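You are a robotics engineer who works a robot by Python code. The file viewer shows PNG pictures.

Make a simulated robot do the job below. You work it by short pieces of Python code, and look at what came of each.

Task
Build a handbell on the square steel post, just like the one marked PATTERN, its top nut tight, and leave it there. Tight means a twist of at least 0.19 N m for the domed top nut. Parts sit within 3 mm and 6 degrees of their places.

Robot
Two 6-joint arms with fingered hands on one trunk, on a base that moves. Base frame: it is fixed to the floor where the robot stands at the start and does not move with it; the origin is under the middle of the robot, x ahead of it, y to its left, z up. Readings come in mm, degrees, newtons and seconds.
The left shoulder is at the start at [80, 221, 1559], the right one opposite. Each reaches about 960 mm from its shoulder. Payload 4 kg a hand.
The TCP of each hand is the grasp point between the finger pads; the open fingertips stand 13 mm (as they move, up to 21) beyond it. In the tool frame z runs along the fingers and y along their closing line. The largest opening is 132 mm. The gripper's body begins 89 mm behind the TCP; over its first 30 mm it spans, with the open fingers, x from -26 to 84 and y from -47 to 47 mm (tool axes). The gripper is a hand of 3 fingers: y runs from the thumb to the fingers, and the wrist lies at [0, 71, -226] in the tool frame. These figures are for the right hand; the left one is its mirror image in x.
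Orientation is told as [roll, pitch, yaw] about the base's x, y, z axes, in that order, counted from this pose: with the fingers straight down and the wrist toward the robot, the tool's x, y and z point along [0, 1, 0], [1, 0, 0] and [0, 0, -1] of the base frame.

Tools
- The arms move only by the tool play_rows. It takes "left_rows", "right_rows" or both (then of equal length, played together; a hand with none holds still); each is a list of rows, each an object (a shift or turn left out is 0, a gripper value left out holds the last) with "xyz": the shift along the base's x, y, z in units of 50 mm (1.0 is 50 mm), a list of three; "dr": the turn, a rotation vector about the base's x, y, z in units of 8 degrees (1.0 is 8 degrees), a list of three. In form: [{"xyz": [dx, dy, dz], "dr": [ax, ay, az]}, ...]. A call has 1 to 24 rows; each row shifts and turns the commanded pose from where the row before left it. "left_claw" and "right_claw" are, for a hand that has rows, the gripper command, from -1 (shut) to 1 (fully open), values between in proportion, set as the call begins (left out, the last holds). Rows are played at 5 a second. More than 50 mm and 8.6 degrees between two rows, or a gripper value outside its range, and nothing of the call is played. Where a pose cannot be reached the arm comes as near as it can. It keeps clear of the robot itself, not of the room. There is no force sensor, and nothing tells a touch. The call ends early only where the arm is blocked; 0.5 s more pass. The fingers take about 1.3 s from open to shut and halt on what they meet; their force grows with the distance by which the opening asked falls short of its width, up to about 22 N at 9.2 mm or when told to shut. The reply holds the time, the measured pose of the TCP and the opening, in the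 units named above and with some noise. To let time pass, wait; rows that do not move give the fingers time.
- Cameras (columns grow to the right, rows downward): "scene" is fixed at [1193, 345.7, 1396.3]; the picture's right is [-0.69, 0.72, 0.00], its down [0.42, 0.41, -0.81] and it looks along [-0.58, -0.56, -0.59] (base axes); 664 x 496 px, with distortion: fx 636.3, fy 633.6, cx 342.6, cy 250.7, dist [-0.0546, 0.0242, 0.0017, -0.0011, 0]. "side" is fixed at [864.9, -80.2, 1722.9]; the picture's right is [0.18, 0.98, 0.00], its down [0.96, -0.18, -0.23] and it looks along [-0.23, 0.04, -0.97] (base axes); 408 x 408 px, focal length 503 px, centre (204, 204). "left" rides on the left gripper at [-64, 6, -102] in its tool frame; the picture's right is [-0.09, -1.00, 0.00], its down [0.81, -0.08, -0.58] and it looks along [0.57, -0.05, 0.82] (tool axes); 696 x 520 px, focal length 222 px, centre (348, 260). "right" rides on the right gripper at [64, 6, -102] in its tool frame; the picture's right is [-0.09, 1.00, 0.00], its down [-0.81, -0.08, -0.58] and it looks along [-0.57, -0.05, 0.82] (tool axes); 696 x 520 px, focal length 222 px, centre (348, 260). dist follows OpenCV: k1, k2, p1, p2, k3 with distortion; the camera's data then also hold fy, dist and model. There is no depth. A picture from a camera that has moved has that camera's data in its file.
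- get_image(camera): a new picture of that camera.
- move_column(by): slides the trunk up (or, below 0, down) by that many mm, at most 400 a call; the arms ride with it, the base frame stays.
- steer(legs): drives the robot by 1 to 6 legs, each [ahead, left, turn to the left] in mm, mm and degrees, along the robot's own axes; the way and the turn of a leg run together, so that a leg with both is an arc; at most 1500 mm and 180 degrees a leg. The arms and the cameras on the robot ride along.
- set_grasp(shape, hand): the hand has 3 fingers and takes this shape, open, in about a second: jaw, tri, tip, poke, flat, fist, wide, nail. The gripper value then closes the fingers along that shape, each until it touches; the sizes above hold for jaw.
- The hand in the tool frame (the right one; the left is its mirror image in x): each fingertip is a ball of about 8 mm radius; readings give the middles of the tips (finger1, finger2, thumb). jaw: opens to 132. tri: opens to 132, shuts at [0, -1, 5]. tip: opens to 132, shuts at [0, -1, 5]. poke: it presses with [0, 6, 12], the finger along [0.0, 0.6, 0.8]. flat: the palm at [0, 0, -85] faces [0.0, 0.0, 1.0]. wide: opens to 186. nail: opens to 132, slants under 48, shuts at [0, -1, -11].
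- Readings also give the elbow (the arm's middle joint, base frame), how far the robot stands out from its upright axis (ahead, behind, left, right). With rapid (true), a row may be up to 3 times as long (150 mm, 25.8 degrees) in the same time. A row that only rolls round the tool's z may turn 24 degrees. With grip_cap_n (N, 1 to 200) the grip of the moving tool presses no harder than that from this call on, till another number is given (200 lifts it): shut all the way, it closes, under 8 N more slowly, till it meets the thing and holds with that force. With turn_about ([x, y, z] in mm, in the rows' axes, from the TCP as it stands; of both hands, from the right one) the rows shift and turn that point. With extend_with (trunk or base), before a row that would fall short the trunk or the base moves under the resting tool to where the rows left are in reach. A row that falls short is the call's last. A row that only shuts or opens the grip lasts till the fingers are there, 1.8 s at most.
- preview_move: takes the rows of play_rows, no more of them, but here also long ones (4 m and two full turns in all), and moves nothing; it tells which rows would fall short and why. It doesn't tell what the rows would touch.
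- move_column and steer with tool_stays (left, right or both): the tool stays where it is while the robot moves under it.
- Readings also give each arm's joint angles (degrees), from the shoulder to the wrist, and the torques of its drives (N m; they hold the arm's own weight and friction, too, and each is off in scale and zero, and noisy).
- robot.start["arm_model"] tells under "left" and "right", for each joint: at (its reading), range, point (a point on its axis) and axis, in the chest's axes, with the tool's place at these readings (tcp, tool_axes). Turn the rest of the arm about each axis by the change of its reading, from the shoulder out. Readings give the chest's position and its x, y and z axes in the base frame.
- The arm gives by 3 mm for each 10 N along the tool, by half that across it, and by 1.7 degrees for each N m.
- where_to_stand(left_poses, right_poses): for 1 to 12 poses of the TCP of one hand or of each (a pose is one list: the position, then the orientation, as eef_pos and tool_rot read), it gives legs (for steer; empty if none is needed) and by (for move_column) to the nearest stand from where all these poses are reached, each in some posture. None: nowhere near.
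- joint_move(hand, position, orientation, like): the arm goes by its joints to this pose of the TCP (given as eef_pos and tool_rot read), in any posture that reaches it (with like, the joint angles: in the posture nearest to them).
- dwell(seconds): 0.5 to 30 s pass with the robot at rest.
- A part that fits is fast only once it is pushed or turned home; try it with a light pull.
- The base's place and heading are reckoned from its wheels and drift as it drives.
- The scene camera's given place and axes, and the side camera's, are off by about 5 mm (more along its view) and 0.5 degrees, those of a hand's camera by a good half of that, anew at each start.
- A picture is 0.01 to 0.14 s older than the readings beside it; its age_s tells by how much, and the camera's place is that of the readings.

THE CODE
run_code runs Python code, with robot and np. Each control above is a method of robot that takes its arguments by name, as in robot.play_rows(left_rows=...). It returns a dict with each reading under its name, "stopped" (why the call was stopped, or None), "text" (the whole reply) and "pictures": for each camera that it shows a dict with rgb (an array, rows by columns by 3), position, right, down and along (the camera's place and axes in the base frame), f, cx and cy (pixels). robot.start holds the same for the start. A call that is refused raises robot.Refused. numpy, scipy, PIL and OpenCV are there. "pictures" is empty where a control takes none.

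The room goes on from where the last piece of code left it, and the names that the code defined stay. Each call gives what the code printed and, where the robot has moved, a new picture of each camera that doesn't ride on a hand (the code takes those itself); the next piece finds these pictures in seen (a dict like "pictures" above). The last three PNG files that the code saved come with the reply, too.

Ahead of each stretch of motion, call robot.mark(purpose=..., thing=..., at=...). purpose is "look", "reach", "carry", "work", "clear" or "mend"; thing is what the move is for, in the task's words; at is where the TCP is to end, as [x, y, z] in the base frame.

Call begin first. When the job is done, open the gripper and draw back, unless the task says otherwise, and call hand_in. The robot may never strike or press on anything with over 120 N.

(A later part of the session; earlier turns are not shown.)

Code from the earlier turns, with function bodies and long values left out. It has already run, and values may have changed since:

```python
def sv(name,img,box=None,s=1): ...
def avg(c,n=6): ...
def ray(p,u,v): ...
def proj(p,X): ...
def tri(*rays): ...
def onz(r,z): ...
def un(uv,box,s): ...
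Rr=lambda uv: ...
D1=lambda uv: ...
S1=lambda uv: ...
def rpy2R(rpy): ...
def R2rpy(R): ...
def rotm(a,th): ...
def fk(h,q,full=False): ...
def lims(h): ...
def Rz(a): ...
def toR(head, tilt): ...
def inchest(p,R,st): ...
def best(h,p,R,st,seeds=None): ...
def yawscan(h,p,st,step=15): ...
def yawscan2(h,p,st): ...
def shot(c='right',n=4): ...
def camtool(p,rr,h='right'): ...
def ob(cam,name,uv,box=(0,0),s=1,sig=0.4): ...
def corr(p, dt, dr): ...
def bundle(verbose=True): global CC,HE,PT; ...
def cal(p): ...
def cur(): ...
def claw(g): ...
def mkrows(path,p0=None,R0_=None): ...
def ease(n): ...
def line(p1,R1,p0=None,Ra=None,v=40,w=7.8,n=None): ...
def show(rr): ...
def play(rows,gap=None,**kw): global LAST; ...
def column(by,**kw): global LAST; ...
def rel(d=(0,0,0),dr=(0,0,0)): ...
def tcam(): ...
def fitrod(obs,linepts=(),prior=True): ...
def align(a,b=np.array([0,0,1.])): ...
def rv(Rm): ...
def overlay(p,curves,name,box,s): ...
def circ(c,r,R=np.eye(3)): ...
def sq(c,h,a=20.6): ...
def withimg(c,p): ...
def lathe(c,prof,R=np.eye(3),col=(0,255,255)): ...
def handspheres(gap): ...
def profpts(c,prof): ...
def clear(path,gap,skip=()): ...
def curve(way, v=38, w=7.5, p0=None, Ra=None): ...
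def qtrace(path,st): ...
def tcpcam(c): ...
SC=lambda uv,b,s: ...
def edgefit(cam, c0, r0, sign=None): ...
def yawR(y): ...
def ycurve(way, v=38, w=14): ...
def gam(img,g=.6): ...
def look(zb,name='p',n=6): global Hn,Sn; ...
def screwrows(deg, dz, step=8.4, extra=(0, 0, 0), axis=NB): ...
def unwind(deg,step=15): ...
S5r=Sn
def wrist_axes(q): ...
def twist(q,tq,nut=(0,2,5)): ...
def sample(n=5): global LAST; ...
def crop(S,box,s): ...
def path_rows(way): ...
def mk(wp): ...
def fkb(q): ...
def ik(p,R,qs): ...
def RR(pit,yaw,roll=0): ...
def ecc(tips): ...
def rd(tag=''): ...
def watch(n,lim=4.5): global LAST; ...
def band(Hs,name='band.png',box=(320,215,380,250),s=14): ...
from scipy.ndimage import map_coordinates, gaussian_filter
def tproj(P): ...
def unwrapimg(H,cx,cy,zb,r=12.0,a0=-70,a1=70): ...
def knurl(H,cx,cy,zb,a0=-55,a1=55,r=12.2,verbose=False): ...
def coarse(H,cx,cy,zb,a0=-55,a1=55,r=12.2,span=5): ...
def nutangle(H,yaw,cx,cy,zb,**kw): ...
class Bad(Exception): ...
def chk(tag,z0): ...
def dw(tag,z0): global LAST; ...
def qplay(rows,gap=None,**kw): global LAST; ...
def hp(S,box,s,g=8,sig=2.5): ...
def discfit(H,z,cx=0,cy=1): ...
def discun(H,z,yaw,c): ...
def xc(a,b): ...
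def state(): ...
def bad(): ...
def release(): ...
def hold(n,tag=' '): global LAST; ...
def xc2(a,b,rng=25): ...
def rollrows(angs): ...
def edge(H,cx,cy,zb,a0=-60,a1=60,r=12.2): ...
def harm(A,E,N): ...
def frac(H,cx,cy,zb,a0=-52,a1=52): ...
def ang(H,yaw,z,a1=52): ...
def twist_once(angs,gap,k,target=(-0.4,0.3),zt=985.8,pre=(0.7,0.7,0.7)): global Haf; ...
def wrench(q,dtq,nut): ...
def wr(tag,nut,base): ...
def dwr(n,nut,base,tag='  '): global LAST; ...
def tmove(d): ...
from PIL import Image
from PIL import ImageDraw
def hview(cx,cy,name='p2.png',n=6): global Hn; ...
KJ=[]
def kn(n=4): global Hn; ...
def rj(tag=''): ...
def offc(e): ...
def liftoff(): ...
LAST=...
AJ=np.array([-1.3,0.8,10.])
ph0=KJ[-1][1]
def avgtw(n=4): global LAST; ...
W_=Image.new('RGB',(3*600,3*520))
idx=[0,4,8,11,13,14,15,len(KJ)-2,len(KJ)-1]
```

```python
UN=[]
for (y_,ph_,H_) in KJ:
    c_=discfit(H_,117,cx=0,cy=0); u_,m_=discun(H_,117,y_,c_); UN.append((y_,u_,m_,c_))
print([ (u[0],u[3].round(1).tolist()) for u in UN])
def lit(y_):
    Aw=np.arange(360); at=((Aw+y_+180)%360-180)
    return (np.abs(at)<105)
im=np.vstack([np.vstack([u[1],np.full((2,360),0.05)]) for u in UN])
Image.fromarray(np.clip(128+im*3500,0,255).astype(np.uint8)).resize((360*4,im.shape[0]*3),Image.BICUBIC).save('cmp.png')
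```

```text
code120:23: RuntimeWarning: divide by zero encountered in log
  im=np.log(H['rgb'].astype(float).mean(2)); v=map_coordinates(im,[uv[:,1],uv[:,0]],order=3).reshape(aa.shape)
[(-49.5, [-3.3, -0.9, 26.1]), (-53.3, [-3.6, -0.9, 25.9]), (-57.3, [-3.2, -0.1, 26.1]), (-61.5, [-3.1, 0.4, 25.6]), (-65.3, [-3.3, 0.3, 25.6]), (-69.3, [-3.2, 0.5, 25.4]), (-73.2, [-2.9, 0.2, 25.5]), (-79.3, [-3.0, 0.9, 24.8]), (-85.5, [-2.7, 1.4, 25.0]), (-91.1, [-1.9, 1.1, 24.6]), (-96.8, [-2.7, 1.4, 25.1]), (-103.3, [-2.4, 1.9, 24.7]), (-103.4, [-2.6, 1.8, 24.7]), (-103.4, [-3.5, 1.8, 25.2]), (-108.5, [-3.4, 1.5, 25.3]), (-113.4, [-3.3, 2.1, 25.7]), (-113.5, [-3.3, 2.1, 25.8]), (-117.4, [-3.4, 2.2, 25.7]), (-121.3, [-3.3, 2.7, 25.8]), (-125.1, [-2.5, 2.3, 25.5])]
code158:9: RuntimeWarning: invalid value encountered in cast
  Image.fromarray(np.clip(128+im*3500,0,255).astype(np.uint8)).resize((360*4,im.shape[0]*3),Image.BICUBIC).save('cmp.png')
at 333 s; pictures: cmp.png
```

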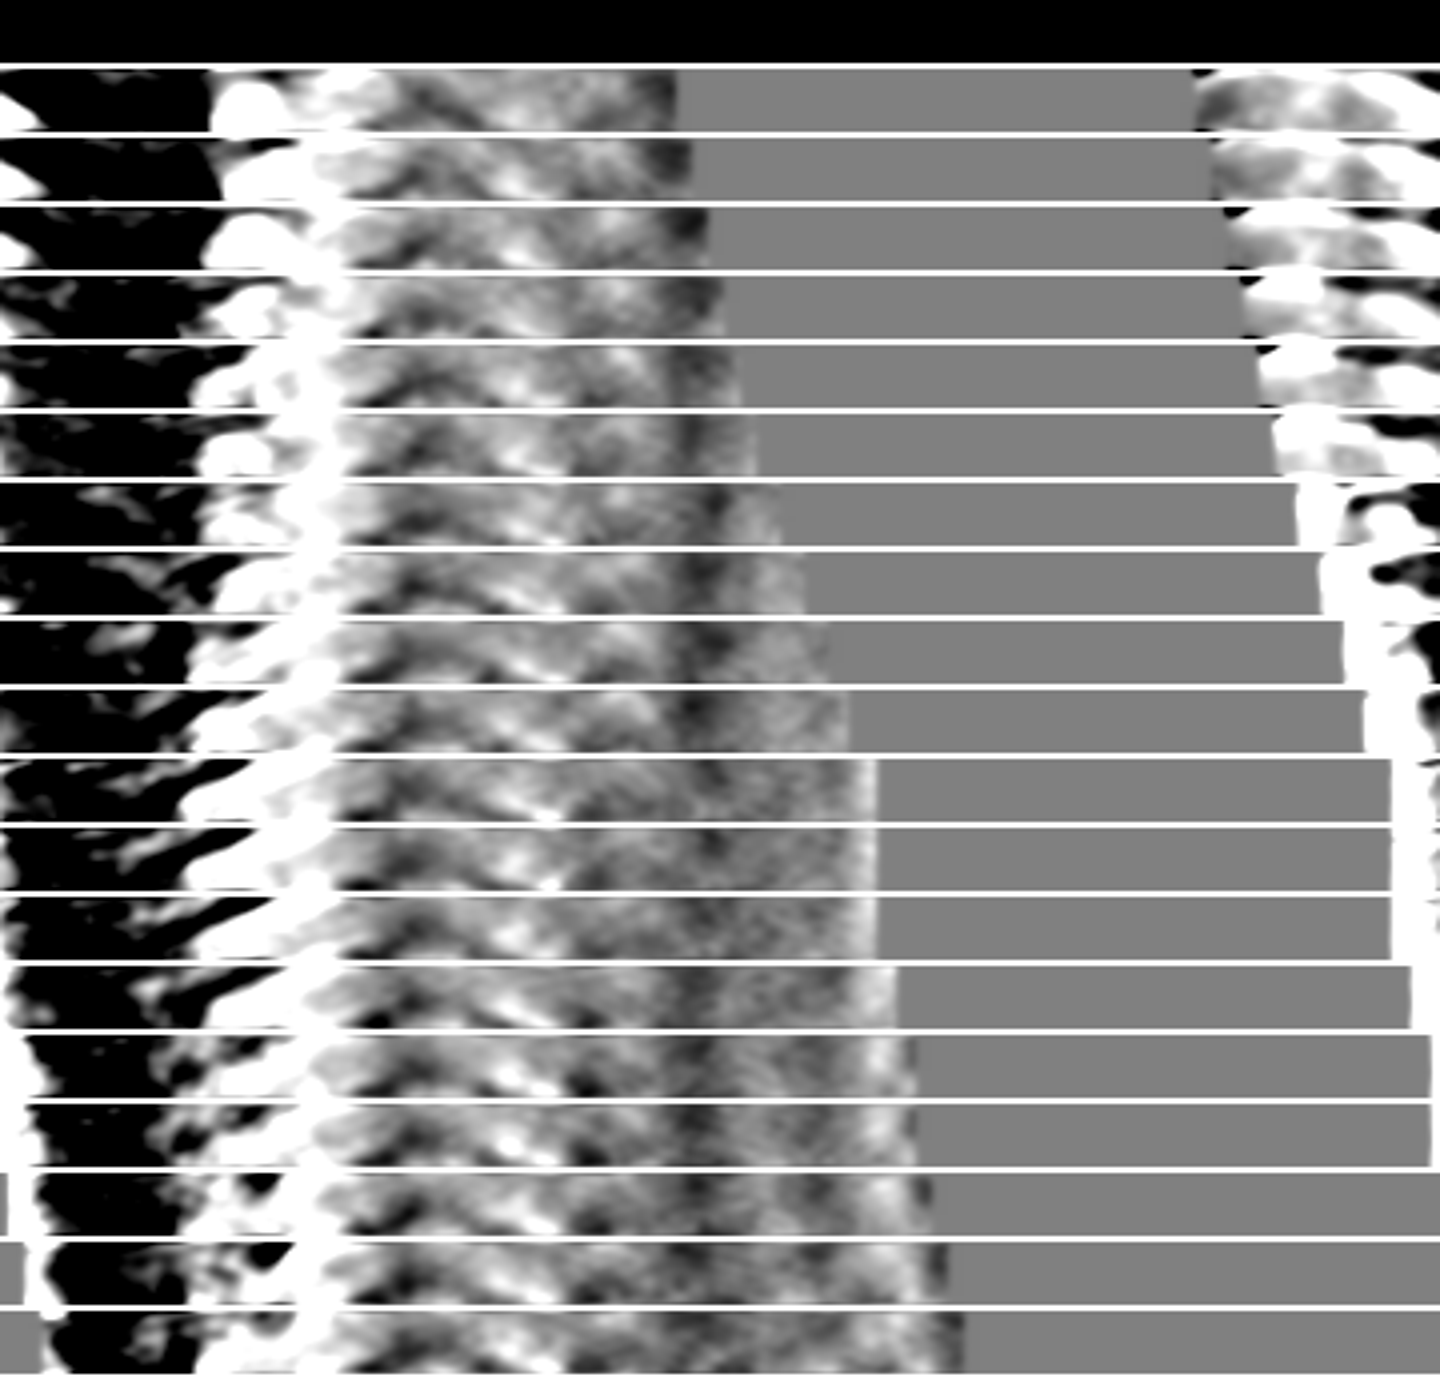

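```python
AJ=np.array([-2.2,0.5,10.])
qplay([rel((0,0,-2))],gap=3.5,grip_cap_n=22); w,e,tp=rj('sq')
if offc(e): liftoff()
else:
  for i in range(4):
    qplay(screwrows(-4,0,step=5.1,axis=AJ)); w,e,tp=rj('cw')
    if offc(e): liftoff(); break
    print('     ',kn())
    if w[3]>0.45 or w[2]<12 or abs(e[0])>3.8: break
```

```text
sq t 333.5 pos [878.9, -244.0, 999.7] yaw -125.4 gap 13.7 tips [[11.7, 8.0, 3.3], [-11.5, 13.8, 2.9], [0.4, -15.4, 4.5]] c [-2.5  0.4 16.1] h [23.7 24.1 22.5] F [-0.  -7.6 40.5] tw 0.16 j567 [-0.43, -0.59, 0.27] 
cw t 334.2 pos [879.4, -243.6, 999.8] yaw -129.4 gap 13.7 tips [[11.7, 8.0, 3.3], [-11.5, 13.8, 2.9], [0.4, -15.4, 4.5]] c [-2.5  0.4 16.1] h [23.8 24.2 22.6] F [ 0.5 -8.1 39. ] tw 0.13 j567 [-0.31, -0.45, 0.2] 
      knurl in hand -11.6  in room 10.5 amp 0.15 c (-3.4,-0.6)
cw t 334.9 pos [879.2, -243.8, 999.7] yaw -133.1 gap 13.8 tips [[11.7, 8.0, 3.3], [-11.5, 13.8, 2.9], [0.4, -15.4, 4.5]] c [-2.5  0.4 16.1] h [23.7 24.1 22.5] F [ 0.7 -8.6 40.3] tw 0.21 j567 [-0.29, -0.39, 0.24] 
      knurl in hand -11.8  in room 14.0 amp 0.13 c (-3.5,-0.5)
cw t 335.7 pos [878.8, -243.9, 999.7] yaw -137.2 gap 13.8 tips [[11.7, 8.0, 3.3], [-11.5, 13.8, 2.9], [0.4, -15.4, 4.5]] c [-2.5  0.4 16.1] h [23.7 24.1 22.5] F [ 0.4 -8.6 41.5] tw 0.19 j567 [-0.25, -0.56, 0.26] 
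      knurl in hand -14.7  in room 15.3 amp 0.12 c (-3.7,-0.5)
cw t 336.4 pos [878.5, -244.4, 999.7] yaw -141.0 gap 13.8 tips [[12.0, 7.1, 3.6], [-11.5, 13.8, 2.9], [0.4, -15.4, 4.5]] c [-2.6  0.4 16.1] h [23.4 24.1 22.5] F [ 0.1 -9.4 42.3] tw 0.14 j567 [-0.09, -0.62, 0.26] 
      knurl in hand -14.7  in room 1.2 amp 0.13 c (-3.8,-0.5)
at 336 s; pictures: scene, side
```

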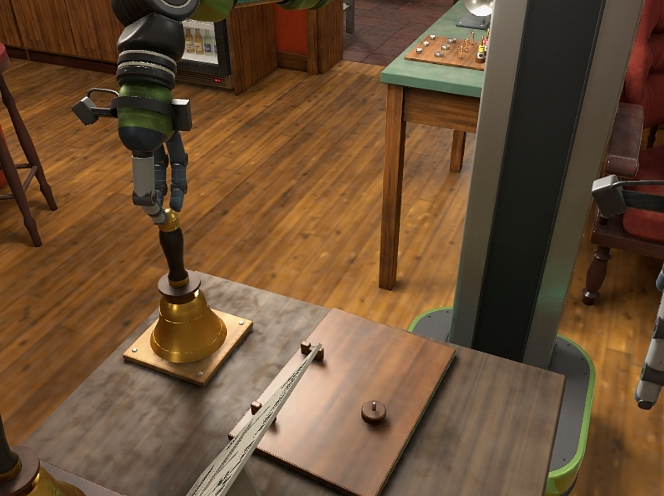

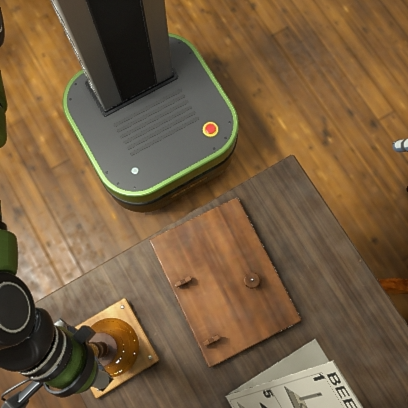

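```python
AJ=np.array([-3.0,0.2,10.])
for i in range(4):
    qplay(screwrows(-5,0,step=5.1,axis=AJ)); w,e,tp=rj('cw')
    if offc(e): liftoff(); break
    print('     ',kn(), LAST['right_joint angles'])
    if w[3]>0.45 or w[2]<12 or abs(e[0])>3.8: break
else:
    avgtw(4)
```

```text
cw t 337.0 pos [877.3, -242.0, 999.1] yaw -146.2 gap 13.9 tips [[12.1, 7.1, 1.6], [-12.1, 14.1, 4.6], [0.4, -15.4, 4.5]] c [-2.9  0.6 16.3] h [24.8 21.8 21.9] F [-1.  -8.2 36.4] tw 0.10 j567 [0.28, -0.72, 0.34] 
      knurl in hand -24.2  in room 15.4 amp 0.18 c (-4.1,0.3) [17.6, 14.6, 0.0, 80.3, 21.8, -60.5, 143.3]
cw t 337.6 pos [877.0, -242.2, 998.7] yaw -151.4 gap 13.3 tips [[12.3, 6.3, 2.2], [-12.1, 14.1, 4.6], [0.4, -15.4, 4.5]] c [-3.   0.6 16.3] h [23.8 21.4 21.5] F [-0.4 -8.4 36.5] tw 0.12 j567 [0.23, -0.63, 0.3] 
      knurl in hand -26.4  in room 0.5 amp 0.16 c (-2.7,3.3) [17.0, 14.2, 0.0, 80.9, 18.4, -58.6, 149.6]
cw t 338.3 pos [878.2, -242.7, 997.9] yaw -156.4 gap 13.3 tips [[12.0, 5.0, 0.9], [-12.1, 14.1, 4.6], [0.0, -15.8, 4.0]] c [-3.6  0.1 16.3] h [24.3 20.6 21.2] F [-1.9 -8.9 37.6] tw 0.06 j567 [0.62, -0.8, 0.39] 
      knurl in hand -29.4  in room 2.7 amp 0.10 c (-2.5,3.1) [16.2, 13.8, 0.0, 81.3, 14.1, -57.3, 156.3]
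cw t 339.1 pos [877.5, -243.4, 997.8] yaw -161.3 gap 13.4 tips [[11.2, 3.9, 1.8], [-11.9, 16.1, 5.0], [0.0, -15.8, 4.0]] c [-5.5  0.3 17. ] h [23.3 20.1 21.1] F [-2.6 -7.9 36.6] tw 0.22 j567 [0.78, -0.96, 0.58] 
t 341.0 stopped None pos [876.1, -241.7, 1007.3] rot [0.6, -0.5, -161.5] gap 14.0 tips [[11.9, 15.4, 5.3], [-11.9, 16.1, 5.0], [0.0, -15.8, 4.0]]
   q [15.4, 13.3, 0.0, 84.2, 9.8, -58.8, 163.6] tq [2.48, 15.26, -1.24, 10.64, -0.09, 0.19, -0.09] chest [194.4, -117.9, 1585.9]
at 341 s; pictures: scene, side
```

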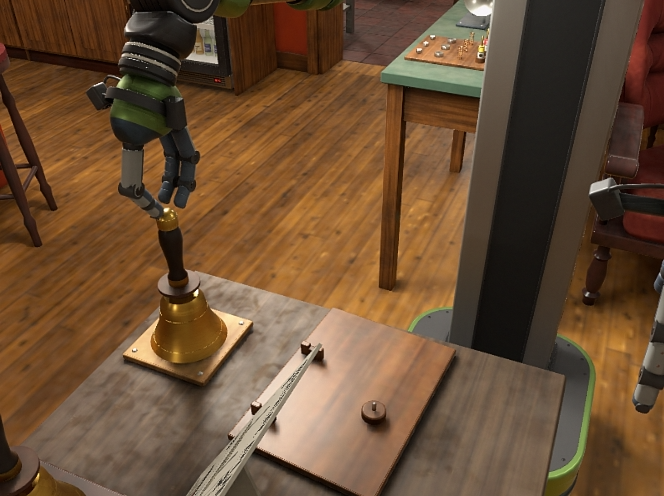

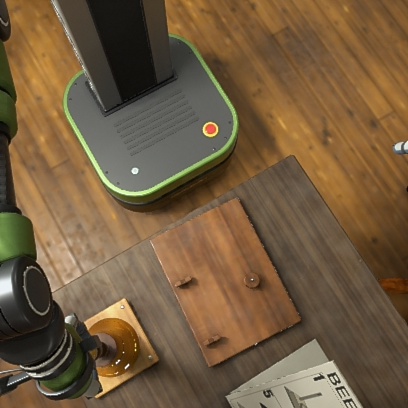

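```python
b_=avgtw(6); print(LAST['right_joint torques'],LAST['right_eef_pos'],LAST['right_tool_rot'])
print(kn(8))
look(972.7,n=6)
UN=[]
for (y_,ph_,H_) in KJ[1:2]+KJ[8:9]+KJ[14:]:
    zz=117 if H_ is not KJ[-1][2] else 123.6
    H_=dict(H_); H_['rgb']=np.maximum(H_['rgb'],1)
    c_=discfit(H_,zz,cx=-1,cy=1); u_,m_=discun(H_,zz,y_,c_); UN.append((y_,u_,m_,c_))
print([u[0] for u in UN])
im=np.vstack([np.vstack([u[1],np.full((2,360),0.05)]) for u in UN])
Image.fromarray(np.clip(128+im*3500,0,255).astype(np.uint8)).resize((360*4,im.shape[0]*3),Image.BICUBIC).save('cmp.png')
```

```text
avg tw,j5,j6,j7 [-0.079 -0.013  0.242 -0.095] sd [0.05 0.05 0.04 0.04]
[3.01, 14.87, -0.69, 11.56, 0.04, 0.19, -0.08] [876.1, -241.6, 1007.1] [0.6, -0.5, -161.5]
knurl in hand -18.1  in room 0.5 amp 0.13 c (0.7,-0.6)
[-53.3, -85.5, -108.5, -113.4, -113.5, -117.4, -121.3, -125.1, -129.4, -133.1, -137.2, -141.0, -146.2, -151.4, -156.4, -161.5]
at 344 s; pictures: scene, side, p1.png, p2.png, cmp.png
```

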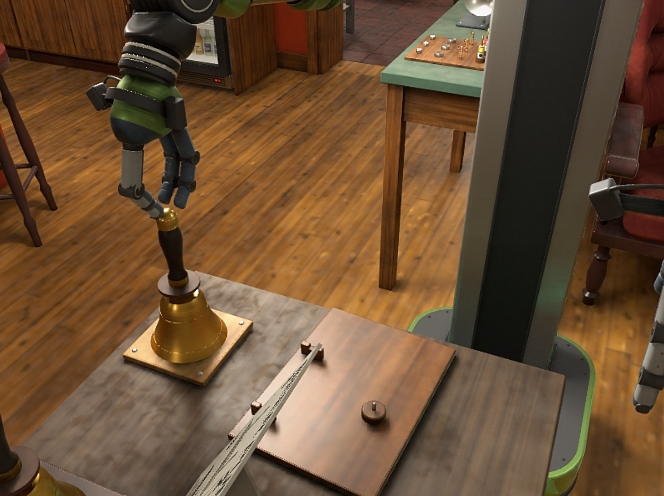

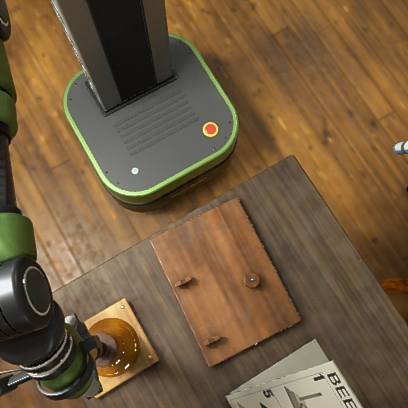

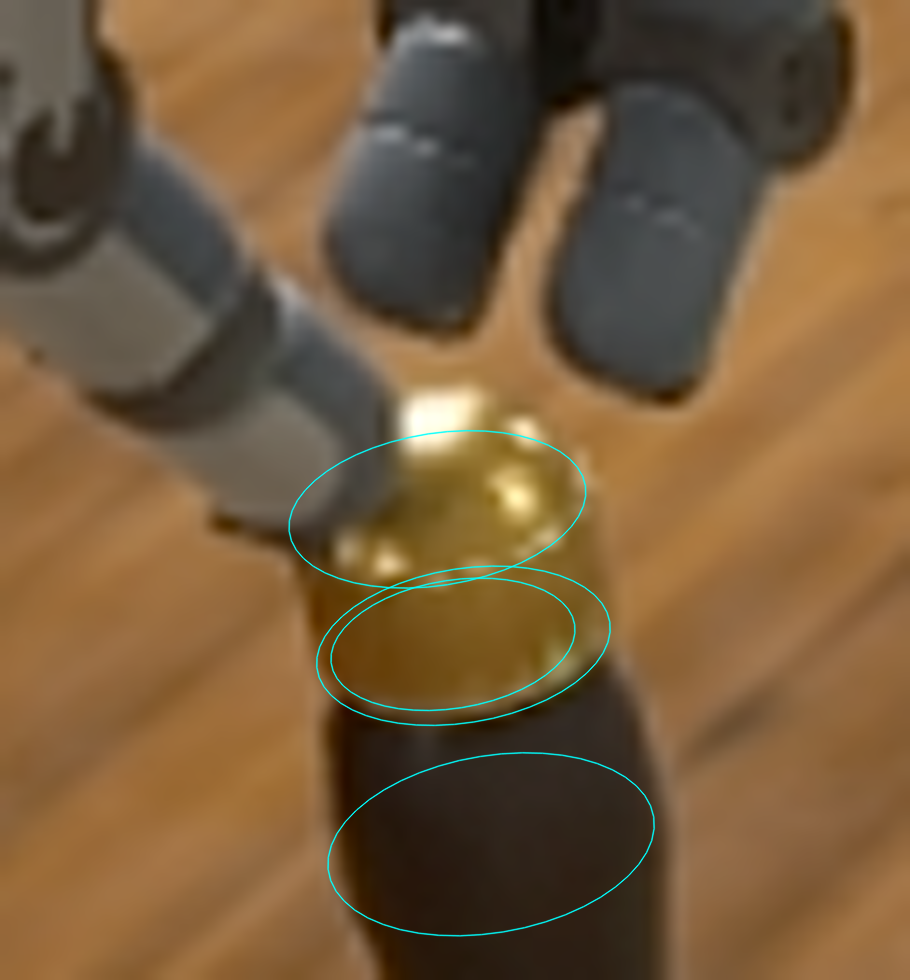

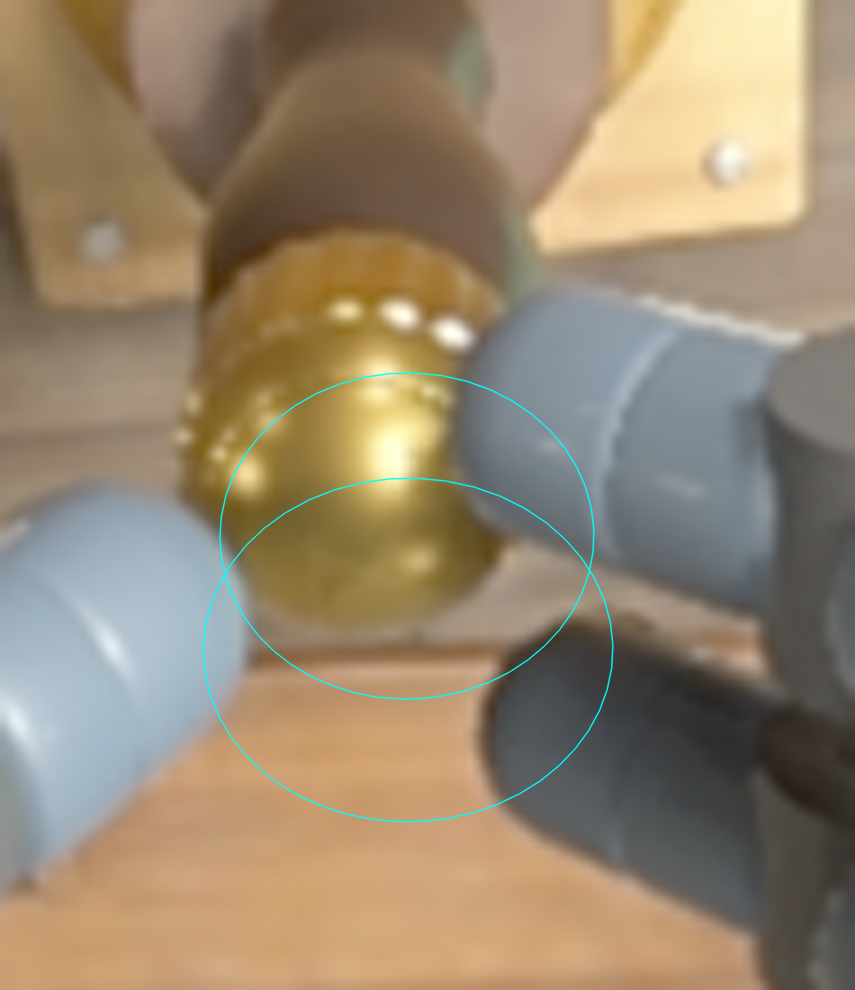

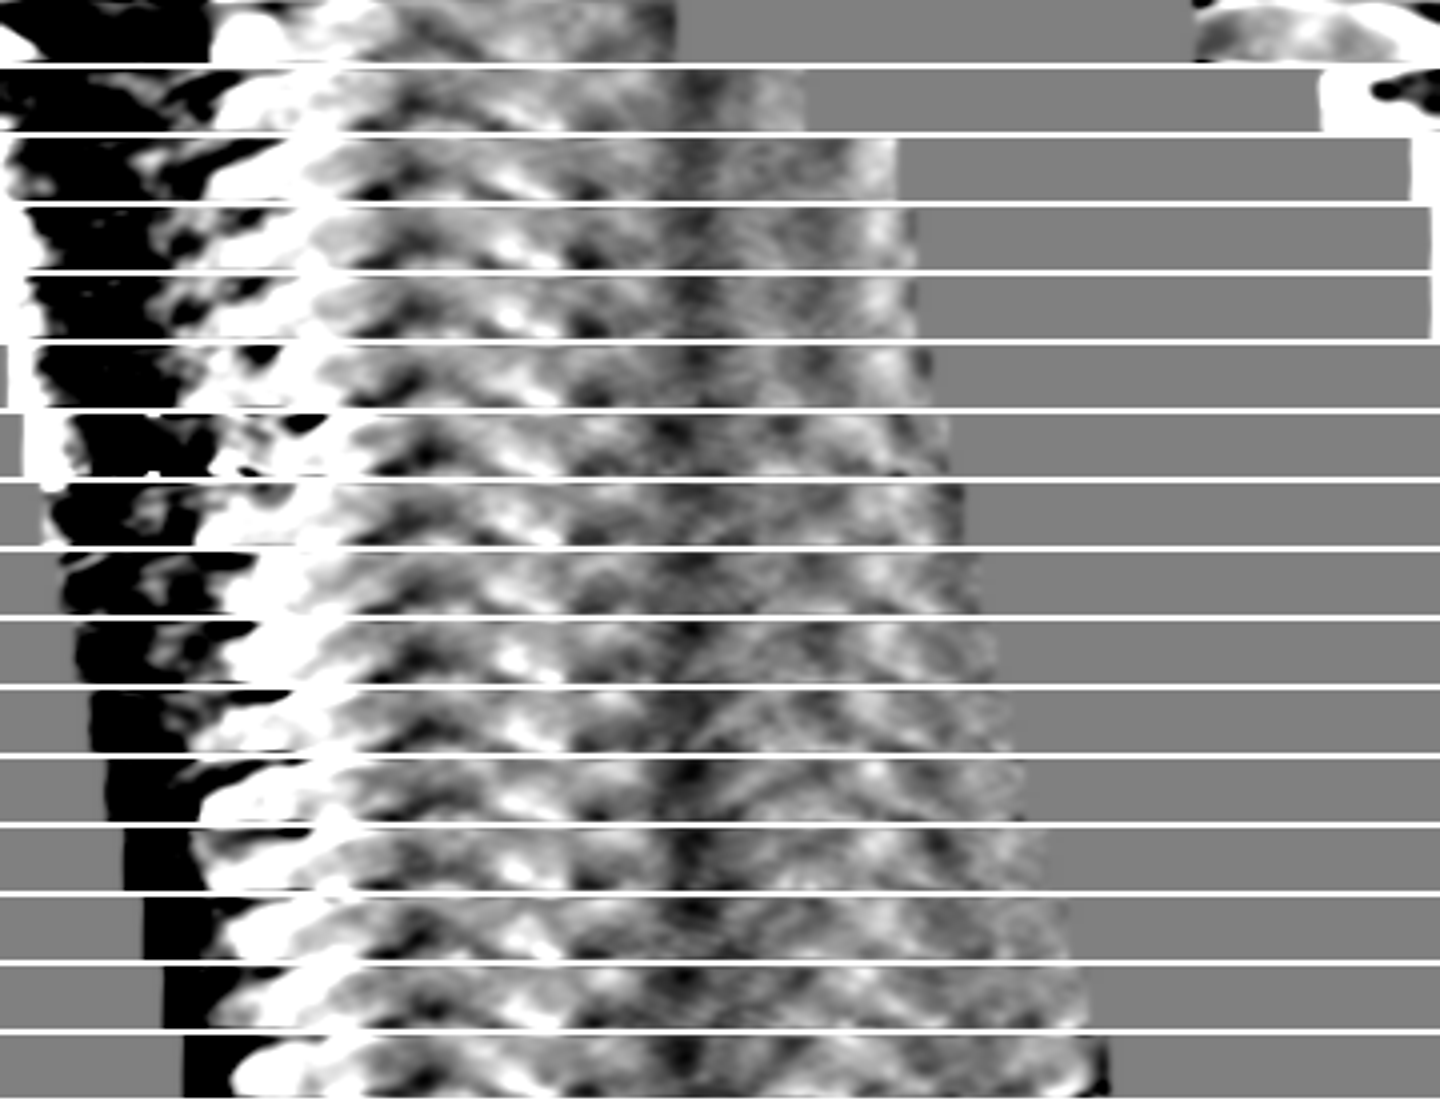

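```python
robot.mark(purpose='reach',thing='domed top nut',at=[876,-242,1005])
p,R=cur()
qplay(screwrows(42,1.5,step=8.5,axis=np.array([1.1,-0.2,10]),extra=Rz(42)@R@np.array([0.3,-1.2,0])*np.array([1,1,0])),gap=10.5,grip_cap_n=22)
B2=sample(3); baseJ=B2['tq'].copy(); rj('hover'); print(kn(8))
```

```text
pose [ 876.07 -243.   1006.2     0.8    -0.2  -119.4 ] tips [[11.8, 13.7, 6.6], [-11.9, 13.8, 4.4], [0.2, -14.1, 3.8]]
 tq [ 3.31 15.25 -0.81 11.    0.42  0.04  0.01] sd [0.65 0.04 0.23 0.09 0.01 0.05 0.07] twist -0.051 +- 0.039 F [-0.6 -1.6 -0.5]
hover t 347.2 pos [876.0, -243.0, 1006.2] yaw -119.4 gap 11.0 tips [[11.8, 13.7, 6.6], [-11.9, 13.8, 4.4], [0.2, -14.1, 3.8]] c [-0.1  2.3 16.4] h [26.9 29.1 29.7] F [-0.2  0.3 -0.3] tw 0.02 j567 [0.41, 0.02, 0.09] 
knurl in hand -12.6  in room 17.5 amp 0.15 c (0.2,-0.8)
at 347 s; pictures: scene, side
```

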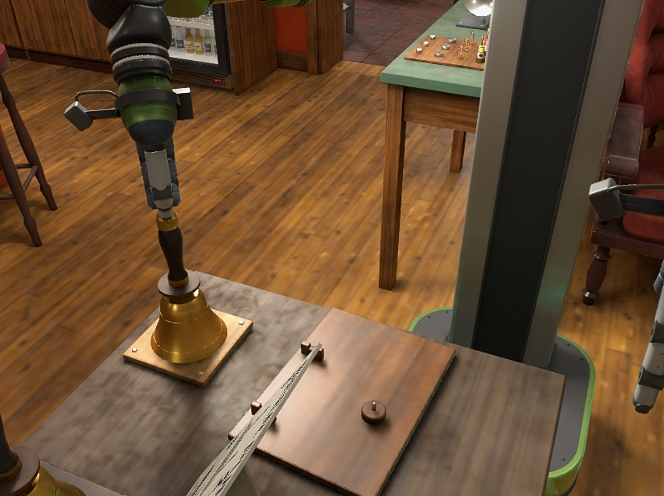

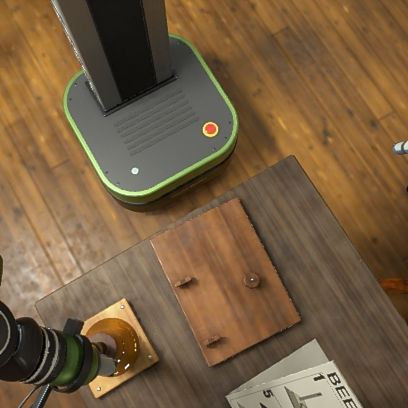

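```python
robot.mark(purpose='work',thing='domed top nut',at=[876,-243,1000])
qplay([rel((0,0,-4)),rel((0,0,-4)),rel((0,0,-4))]); w,e,tp=rj('down')
ok=not offc(e)
if ok:
    qplay([rel((0,0,-3)),rel((0,0,-3))],gap=3.5,grip_cap_n=22); w,e,tp=rj('sq'); ok=not offc(e)
if ok:
    print('     ',kn(6))
    AJ=np.array([-0.2,1.0,10.])
    for i in range(5):
        qplay(screwrows(-4,0,step=5.1,axis=AJ)); w,e,tp=rj('cw')
        if offc(e): ok=False; break
        print('     ',kn(6))
        if w[3]>0.45 or w[2]<12 or abs(e[0])>3.3: break
if not ok: liftoff()
```

```text
down t 348.4 pos [875.6, -241.5, 997.1] yaw -119.4 gap 11.1 tips [[12.0, 14.0, 5.1], [-11.9, 13.8, 4.4], [0.0, -16.2, 4.7]] c [ 0.2  1.2 17.4] h [19.3 20.  19.7] F [ 0.9  0.4 11.3] tw 0.08 j567 [-0.47, -0.11, 0.04] 
sq t 349.2 pos [876.5, -240.3, 998.3] yaw -119.4 gap 13.3 tips [[11.8, 13.2, 4.5], [-12.0, 12.9, 5.1], [-0.5, -15.1, 4.4]] c [ 0.   1.5 16.6] h [21.1 20.5 21.2] F [ 1.9 -1.1 20. ] tw -0.09 j567 [-0.82, -0.14, -0.18] 
      knurl in hand -12.7  in room 17.5 amp 0.13 c (-0.5,0.6)
cw t 349.9 pos [877.8, -241.7, 997.8] yaw -123.3 gap 13.5 tips [[11.8, 13.2, 4.5], [-12.0, 12.9, 5.1], [-0.5, -15.1, 4.4]] c [ 0.   1.5 16.6] h [20.6 20.  20.7] F [ 2.3 -1.1 19.1] tw 0.14 j567 [-0.82, 0.06, -0.05] 
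      knurl in hand -15.4  in room 0.8 amp 0.15 c (-0.7,0.9)
cw t 350.6 pos [877.9, -242.1, 997.7] yaw -127.2 gap 13.6 tips [[11.8, 13.2, 4.5], [-11.8, 13.9, 5.2], [-0.5, -15.1, 4.4]] c [-0.4  1.7 16.8] h [20.5 19.8 20.6] F [ 1.9 -0.9 18.7] tw 0.18 j567 [-0.77, -0.08, 0.03] 
      knurl in hand -19.6  in room 0.8 amp 0.14 c (-1.3,0.9)
cw t 351.3 pos [877.5, -242.2, 996.6] yaw -131.1 gap 13.6 tips [[11.9, 12.3, 4.1], [-11.8, 13.9, 5.2], [-0.5, -15.1, 4.4]] c [-0.7  1.5 16.6] h [19.8 18.7 19.5] F [ 1.5 -2.9 22.6] tw 0.09 j567 [-0.55, -0.17, 0.0] 
      knurl in hand -23.1  in room 1.3 amp 0.13 c (-1.6,1.0)
cw t 352.1 pos [877.5, -242.5, 996.8] yaw -135.4 gap 13.2 tips [[11.9, 11.8, 3.9], [-11.8, 13.9, 5.2], [-0.5, -15.1, 4.4]] c [-1.   1.4 16.5] h [20.2 18.9 19.7] F [ 0.4 -3.8 20.4] tw 0.07 j567 [-0.1, -0.18, 0.09] 
      knurl in hand -27.9  in room 1.1 amp 0.17 c (-2.1,0.9)
cw t 352.8 pos [877.2, -242.6, 996.7] yaw -139.2 gap 12.8 tips [[11.9, 11.8, 3.9], [-11.8, 13.9, 5.2], [-0.5, -15.1, 4.4]] c [-1.   1.4 16.5] h [20.1 18.8 19.6] F [-0.2 -3.  19.6] tw 0.27 j567 [-0.08, -0.33, 0.31] 
      knurl in hand -12.5  in room 1.4 amp 0.15 c (-2.0,0.8)
at 353 s; pictures: scene, side
```

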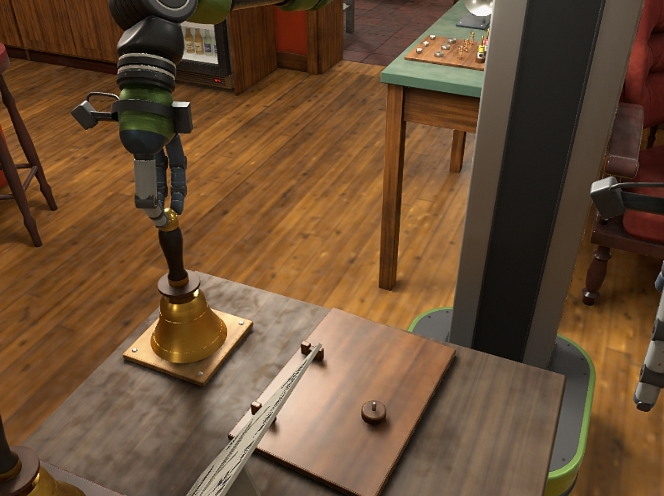

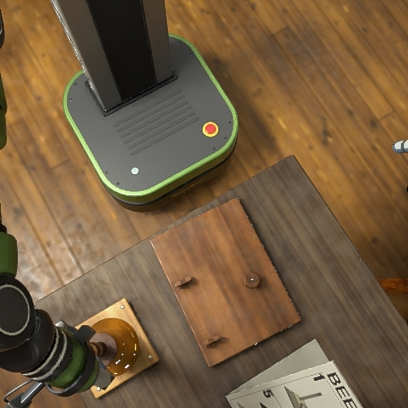

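```python
avgtw(3)
AJ=np.array([-1.0,1.0,10.])
qplay([rel((0,0,-3)),rel((0,0,-3))]); w,e,tp=rj('down'); ok=not offc(e)
if ok:
    for i in range(4):
        qplay(screwrows(-4,0,step=5.1,axis=AJ)); w,e,tp=rj('cw')
        if offc(e): ok=False; break
        print('     ',kn(6))
        if w[3]>0.45 or w[2]<8 or abs(e[0])>3.3: break
if ok: avgtw(4)
else: print(release() if (LAST['right_eef_pos'][2]<993) else liftoff())
```

```text
avg tw,j5,j6,j7 [ 0.151 -0.137 -0.317  0.18 ] sd [0.09 0.03 0.01 0.08]
down t 355.0 pos [877.7, -241.7, 996.0] yaw -139.3 gap 14.2 tips [[11.8, 13.3, 4.0], [-12.1, 15.4, 5.3], [-0.5, -15.1, 4.4]] c [-1.2  2.1 17.2] h [19.3 18.  18.9] F [ 1.4 -4.2 31.4] tw 0.08 j567 [-0.66, -0.59, 0.03] 
cw t 355.8 pos [879.5, -240.9, 995.2] yaw -143.3 gap 14.5 tips [[11.8, 13.3, 4.0], [-12.3, 15.7, 4.7], [0.1, -14.5, 2.6]] c [-1.4  2.5 17.1] h [18.5 17.8 19.9] F [ 0.5 -5.5 33.4] tw 0.30 j567 [-0.38, -0.57, 0.28] 
      knurl in hand -16.0  in room 2.2 amp 0.14 c (-1.8,1.8)
cw t 356.7 pos [879.4, -242.7, 994.0] yaw -147.5 gap 15.2 tips [[11.8, 13.3, 4.0], [-12.0, 17.4, 5.8], [0.1, -14.5, 2.6]] c [-2.3  2.9 17.5] h [17.3 15.5 18.7] F [-0.8 -4.8 29.9] tw 0.14 j567 [0.01, -0.82, 0.29] 
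      knurl in hand -20.3  in room 2.4 amp 0.14 c (-2.5,1.9)
cw t 357.6 pos [878.6, -242.6, 995.0] yaw -151.2 gap 14.7 tips [[11.8, 11.9, 3.8], [-12.0, 17.4, 5.8], [0.1, -14.5, 2.6]] c [-2.9  2.6 17.4] h [18.5 16.5 19.7] F [-1.2 -4.4 28.4] tw 0.35 j567 [0.19, -0.82, 0.51] 
      knurl in hand -22.7  in room 3.8 amp 0.15 c (-3.2,1.7)
cw t 358.4 pos [879.8, -242.9, 993.8] yaw -155.0 gap 14.2 tips [[11.8, 11.9, 3.8], [-12.5, 18.4, 5.8], [0.7, -14.0, 3.2]] c [-3.6  3.2 17.7] h [17.3 15.3 17.9] F [-2.7 -4.6 26.9] tw 0.30 j567 [0.62, -0.84, 0.6] 
      knurl in hand -26.3  in room 4.2 amp 0.17 c (-3.5,2.2)
   avg tw,j5,j6,j7 [ 0.082  0.655 -0.822  0.43 ] sd [0.04 0.04 0.04 0.02]
at 360 s; pictures: scene, side
```

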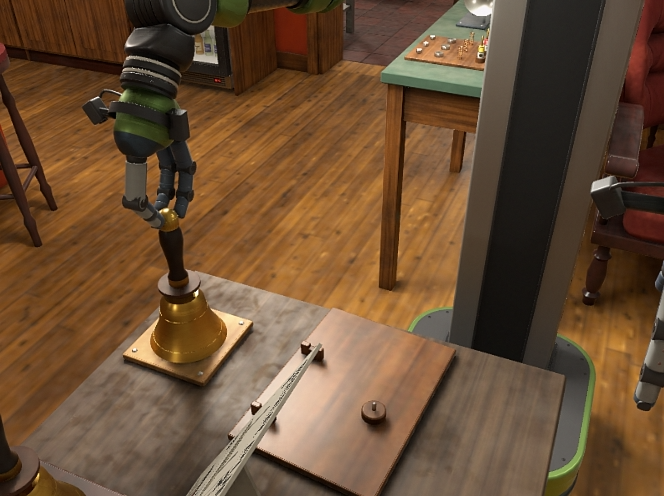

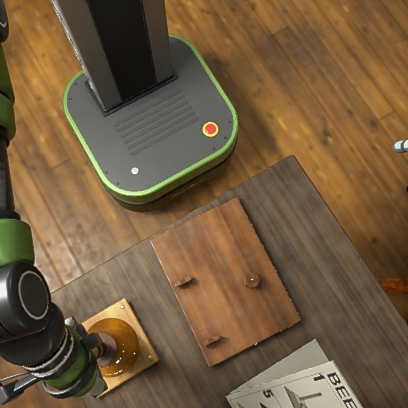

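```python
robot.mark(purpose='clear',thing='domed top nut',at=[878,-243,1015])
play([rel((0,0,3)),rel((0,0,6)),rel((0,0,10)),rel((0,0,11))],gap=60)
avgtw(3)
print(ang(shot(n=10),LAST['right_tool_rot'][2],LAST['right_eef_pos'][2]-972.7))
look(972.7,n=8)
```

```text
t 361.8 stopped None pos [875.4, -242.2, 1011.8] rot [0.6, -0.2, -155.6] gap 59.2 tips [[11.8, 36.6, 5.0], [-11.8, 37.8, 4.9], [0.0, -37.4, 4.2]]
   q [16.3, 13.4, 0.0, 84.8, 14.4, -60.8, 156.2] tq [2.66, 14.49, -0.41, 11.62, 0.17, 0.14, -0.05] chest [195.0, -117.9, 1585.2]
   avg tw,j5,j6,j7 [-0.101  0.03   0.28  -0.117] sd [0.06 0.05 0.06 0.02]
{'cx': 0.71, 'cy': -0.98, 'amp': 0.16, 'cw': 0.3}
at 363 s; pictures: scene, side, p1.png, p2.png
```

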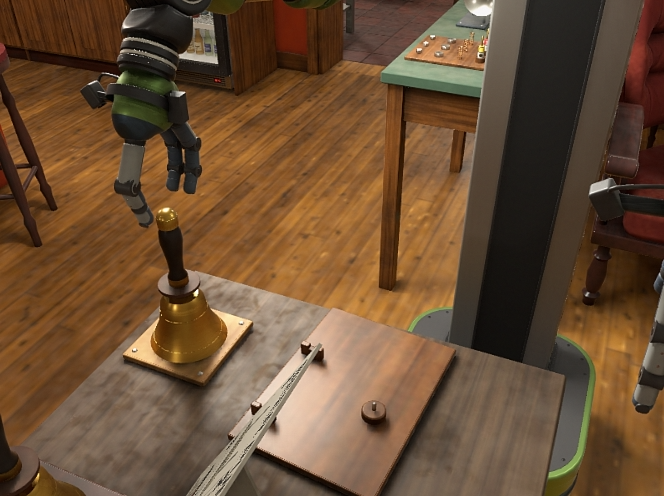

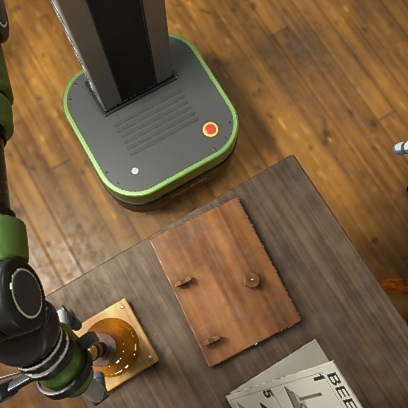

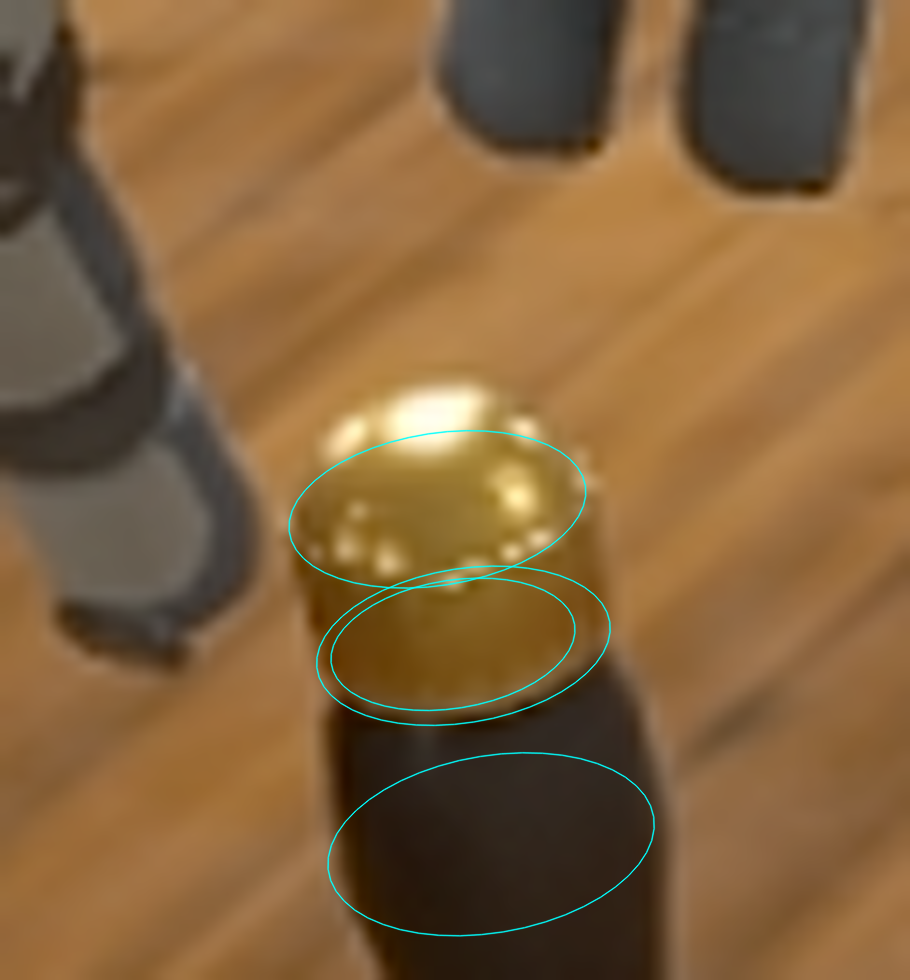

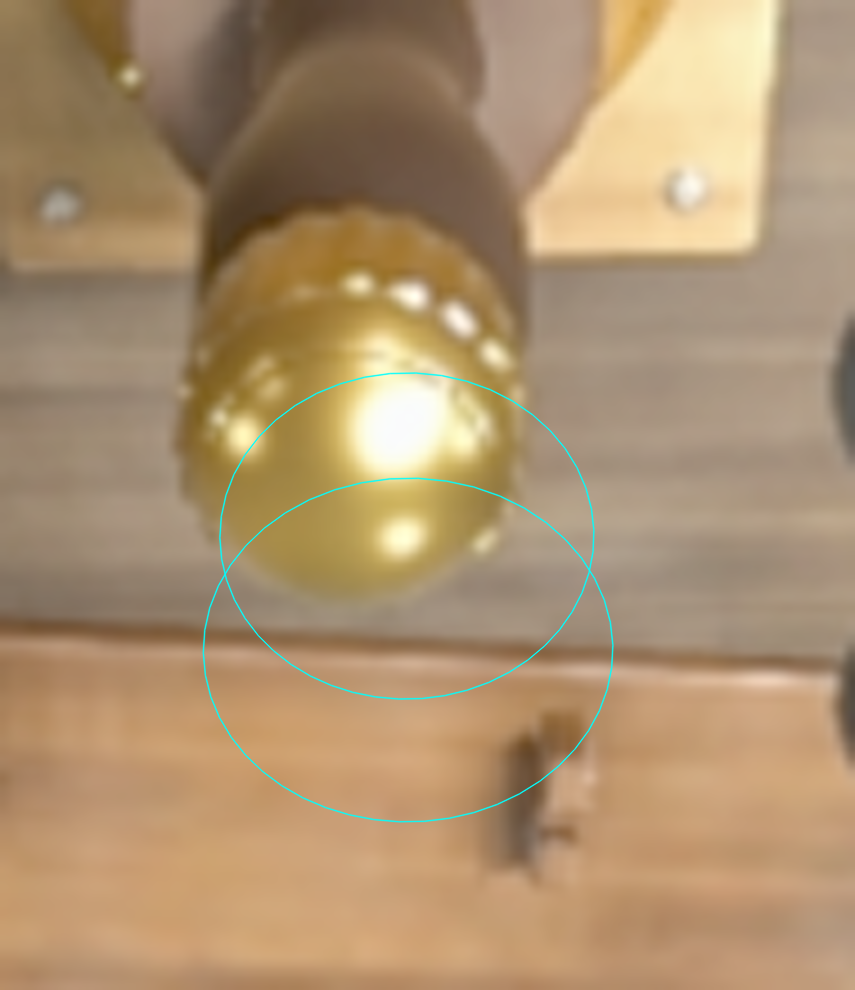

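```python
p,R=cur()
tgt_=np.array([760,-275,1075.])
robot.mark(purpose='clear',thing='handbell',at=[760,-275,1075])
d=tgt_-p
fz=np.array([.18,.27,.25,.16,.09,.05,0,0]); fx=np.array([0,.02,.10,.20,.25,.23,.14,.06]); fa=np.array([0,2,6,8,8,8,6,2])
rowsE=[rel((d[0]*fx[i],d[1]*fx[i],d[2]*fz[i]),(0,0,fa[i])) for i in range(8)]
pv=robot.preview_move(right_rows=rowsE); print(pv['text'][:500])
if 'every row is in reach' in pv['text']:
    play(rowsE,gap=132)
    Sf_=avg('scene',10); Df_=avg('side',10)
    def arr(x): return np.asarray(x['rgb'] if isinstance(x,dict) else x).astype(np.uint8)
    A_=Image.fromarray(np.asarray(gam(arr(Sf_),.8)).astype(np.uint8)[190:400,105:275]).resize((850,1050),Image.LANCZOS)
    B_=Image.fromarray(np.asarray(gam(arr(S5r),.8)).astype(np.uint8)[190:400,105:275]).resize((850,1050),Image.LANCZOS)
    W_=Image.new('RGB',(1700,1050)); W_.paste(A_,(0,0)); W_.paste(B_,(850,0)); W_.save('cmp.png')
    Hf_=shot(n=6); Image.fromarray(np.asarray(gam(Hf_['rgb'],.8)).astype(np.uint8)).resize((1392,1040),Image.LANCZOS).save('p2.png')
```

```text
every row is in reach
right fingertips at the last pose, as now bent (base frame): [[755.0, -314.0, 1071.0], [733.0, -304.0, 1071.0], [777.0, -240.0, 1072.0]]
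t 365.4 stopped None pos [761.2, -275.0, 1077.4] rot [0.9, -0.2, -115.6] gap 130.5 tips [[11.5, 74.8, 4.7], [-12.5, 74.1, 4.9], [0.3, -74.7, 3.9]]
   q [25.6, 2.4, 0.0, 109.4, 36.8, -93.9, 118.2] tq [3.54, 10.83, -0.09, 9.86, 0.65, -0.04, 0.03] chest [194.7, -118.4, 1585.9]
at 365 s; pictures: scene, side, cmp.png, p2.png
```

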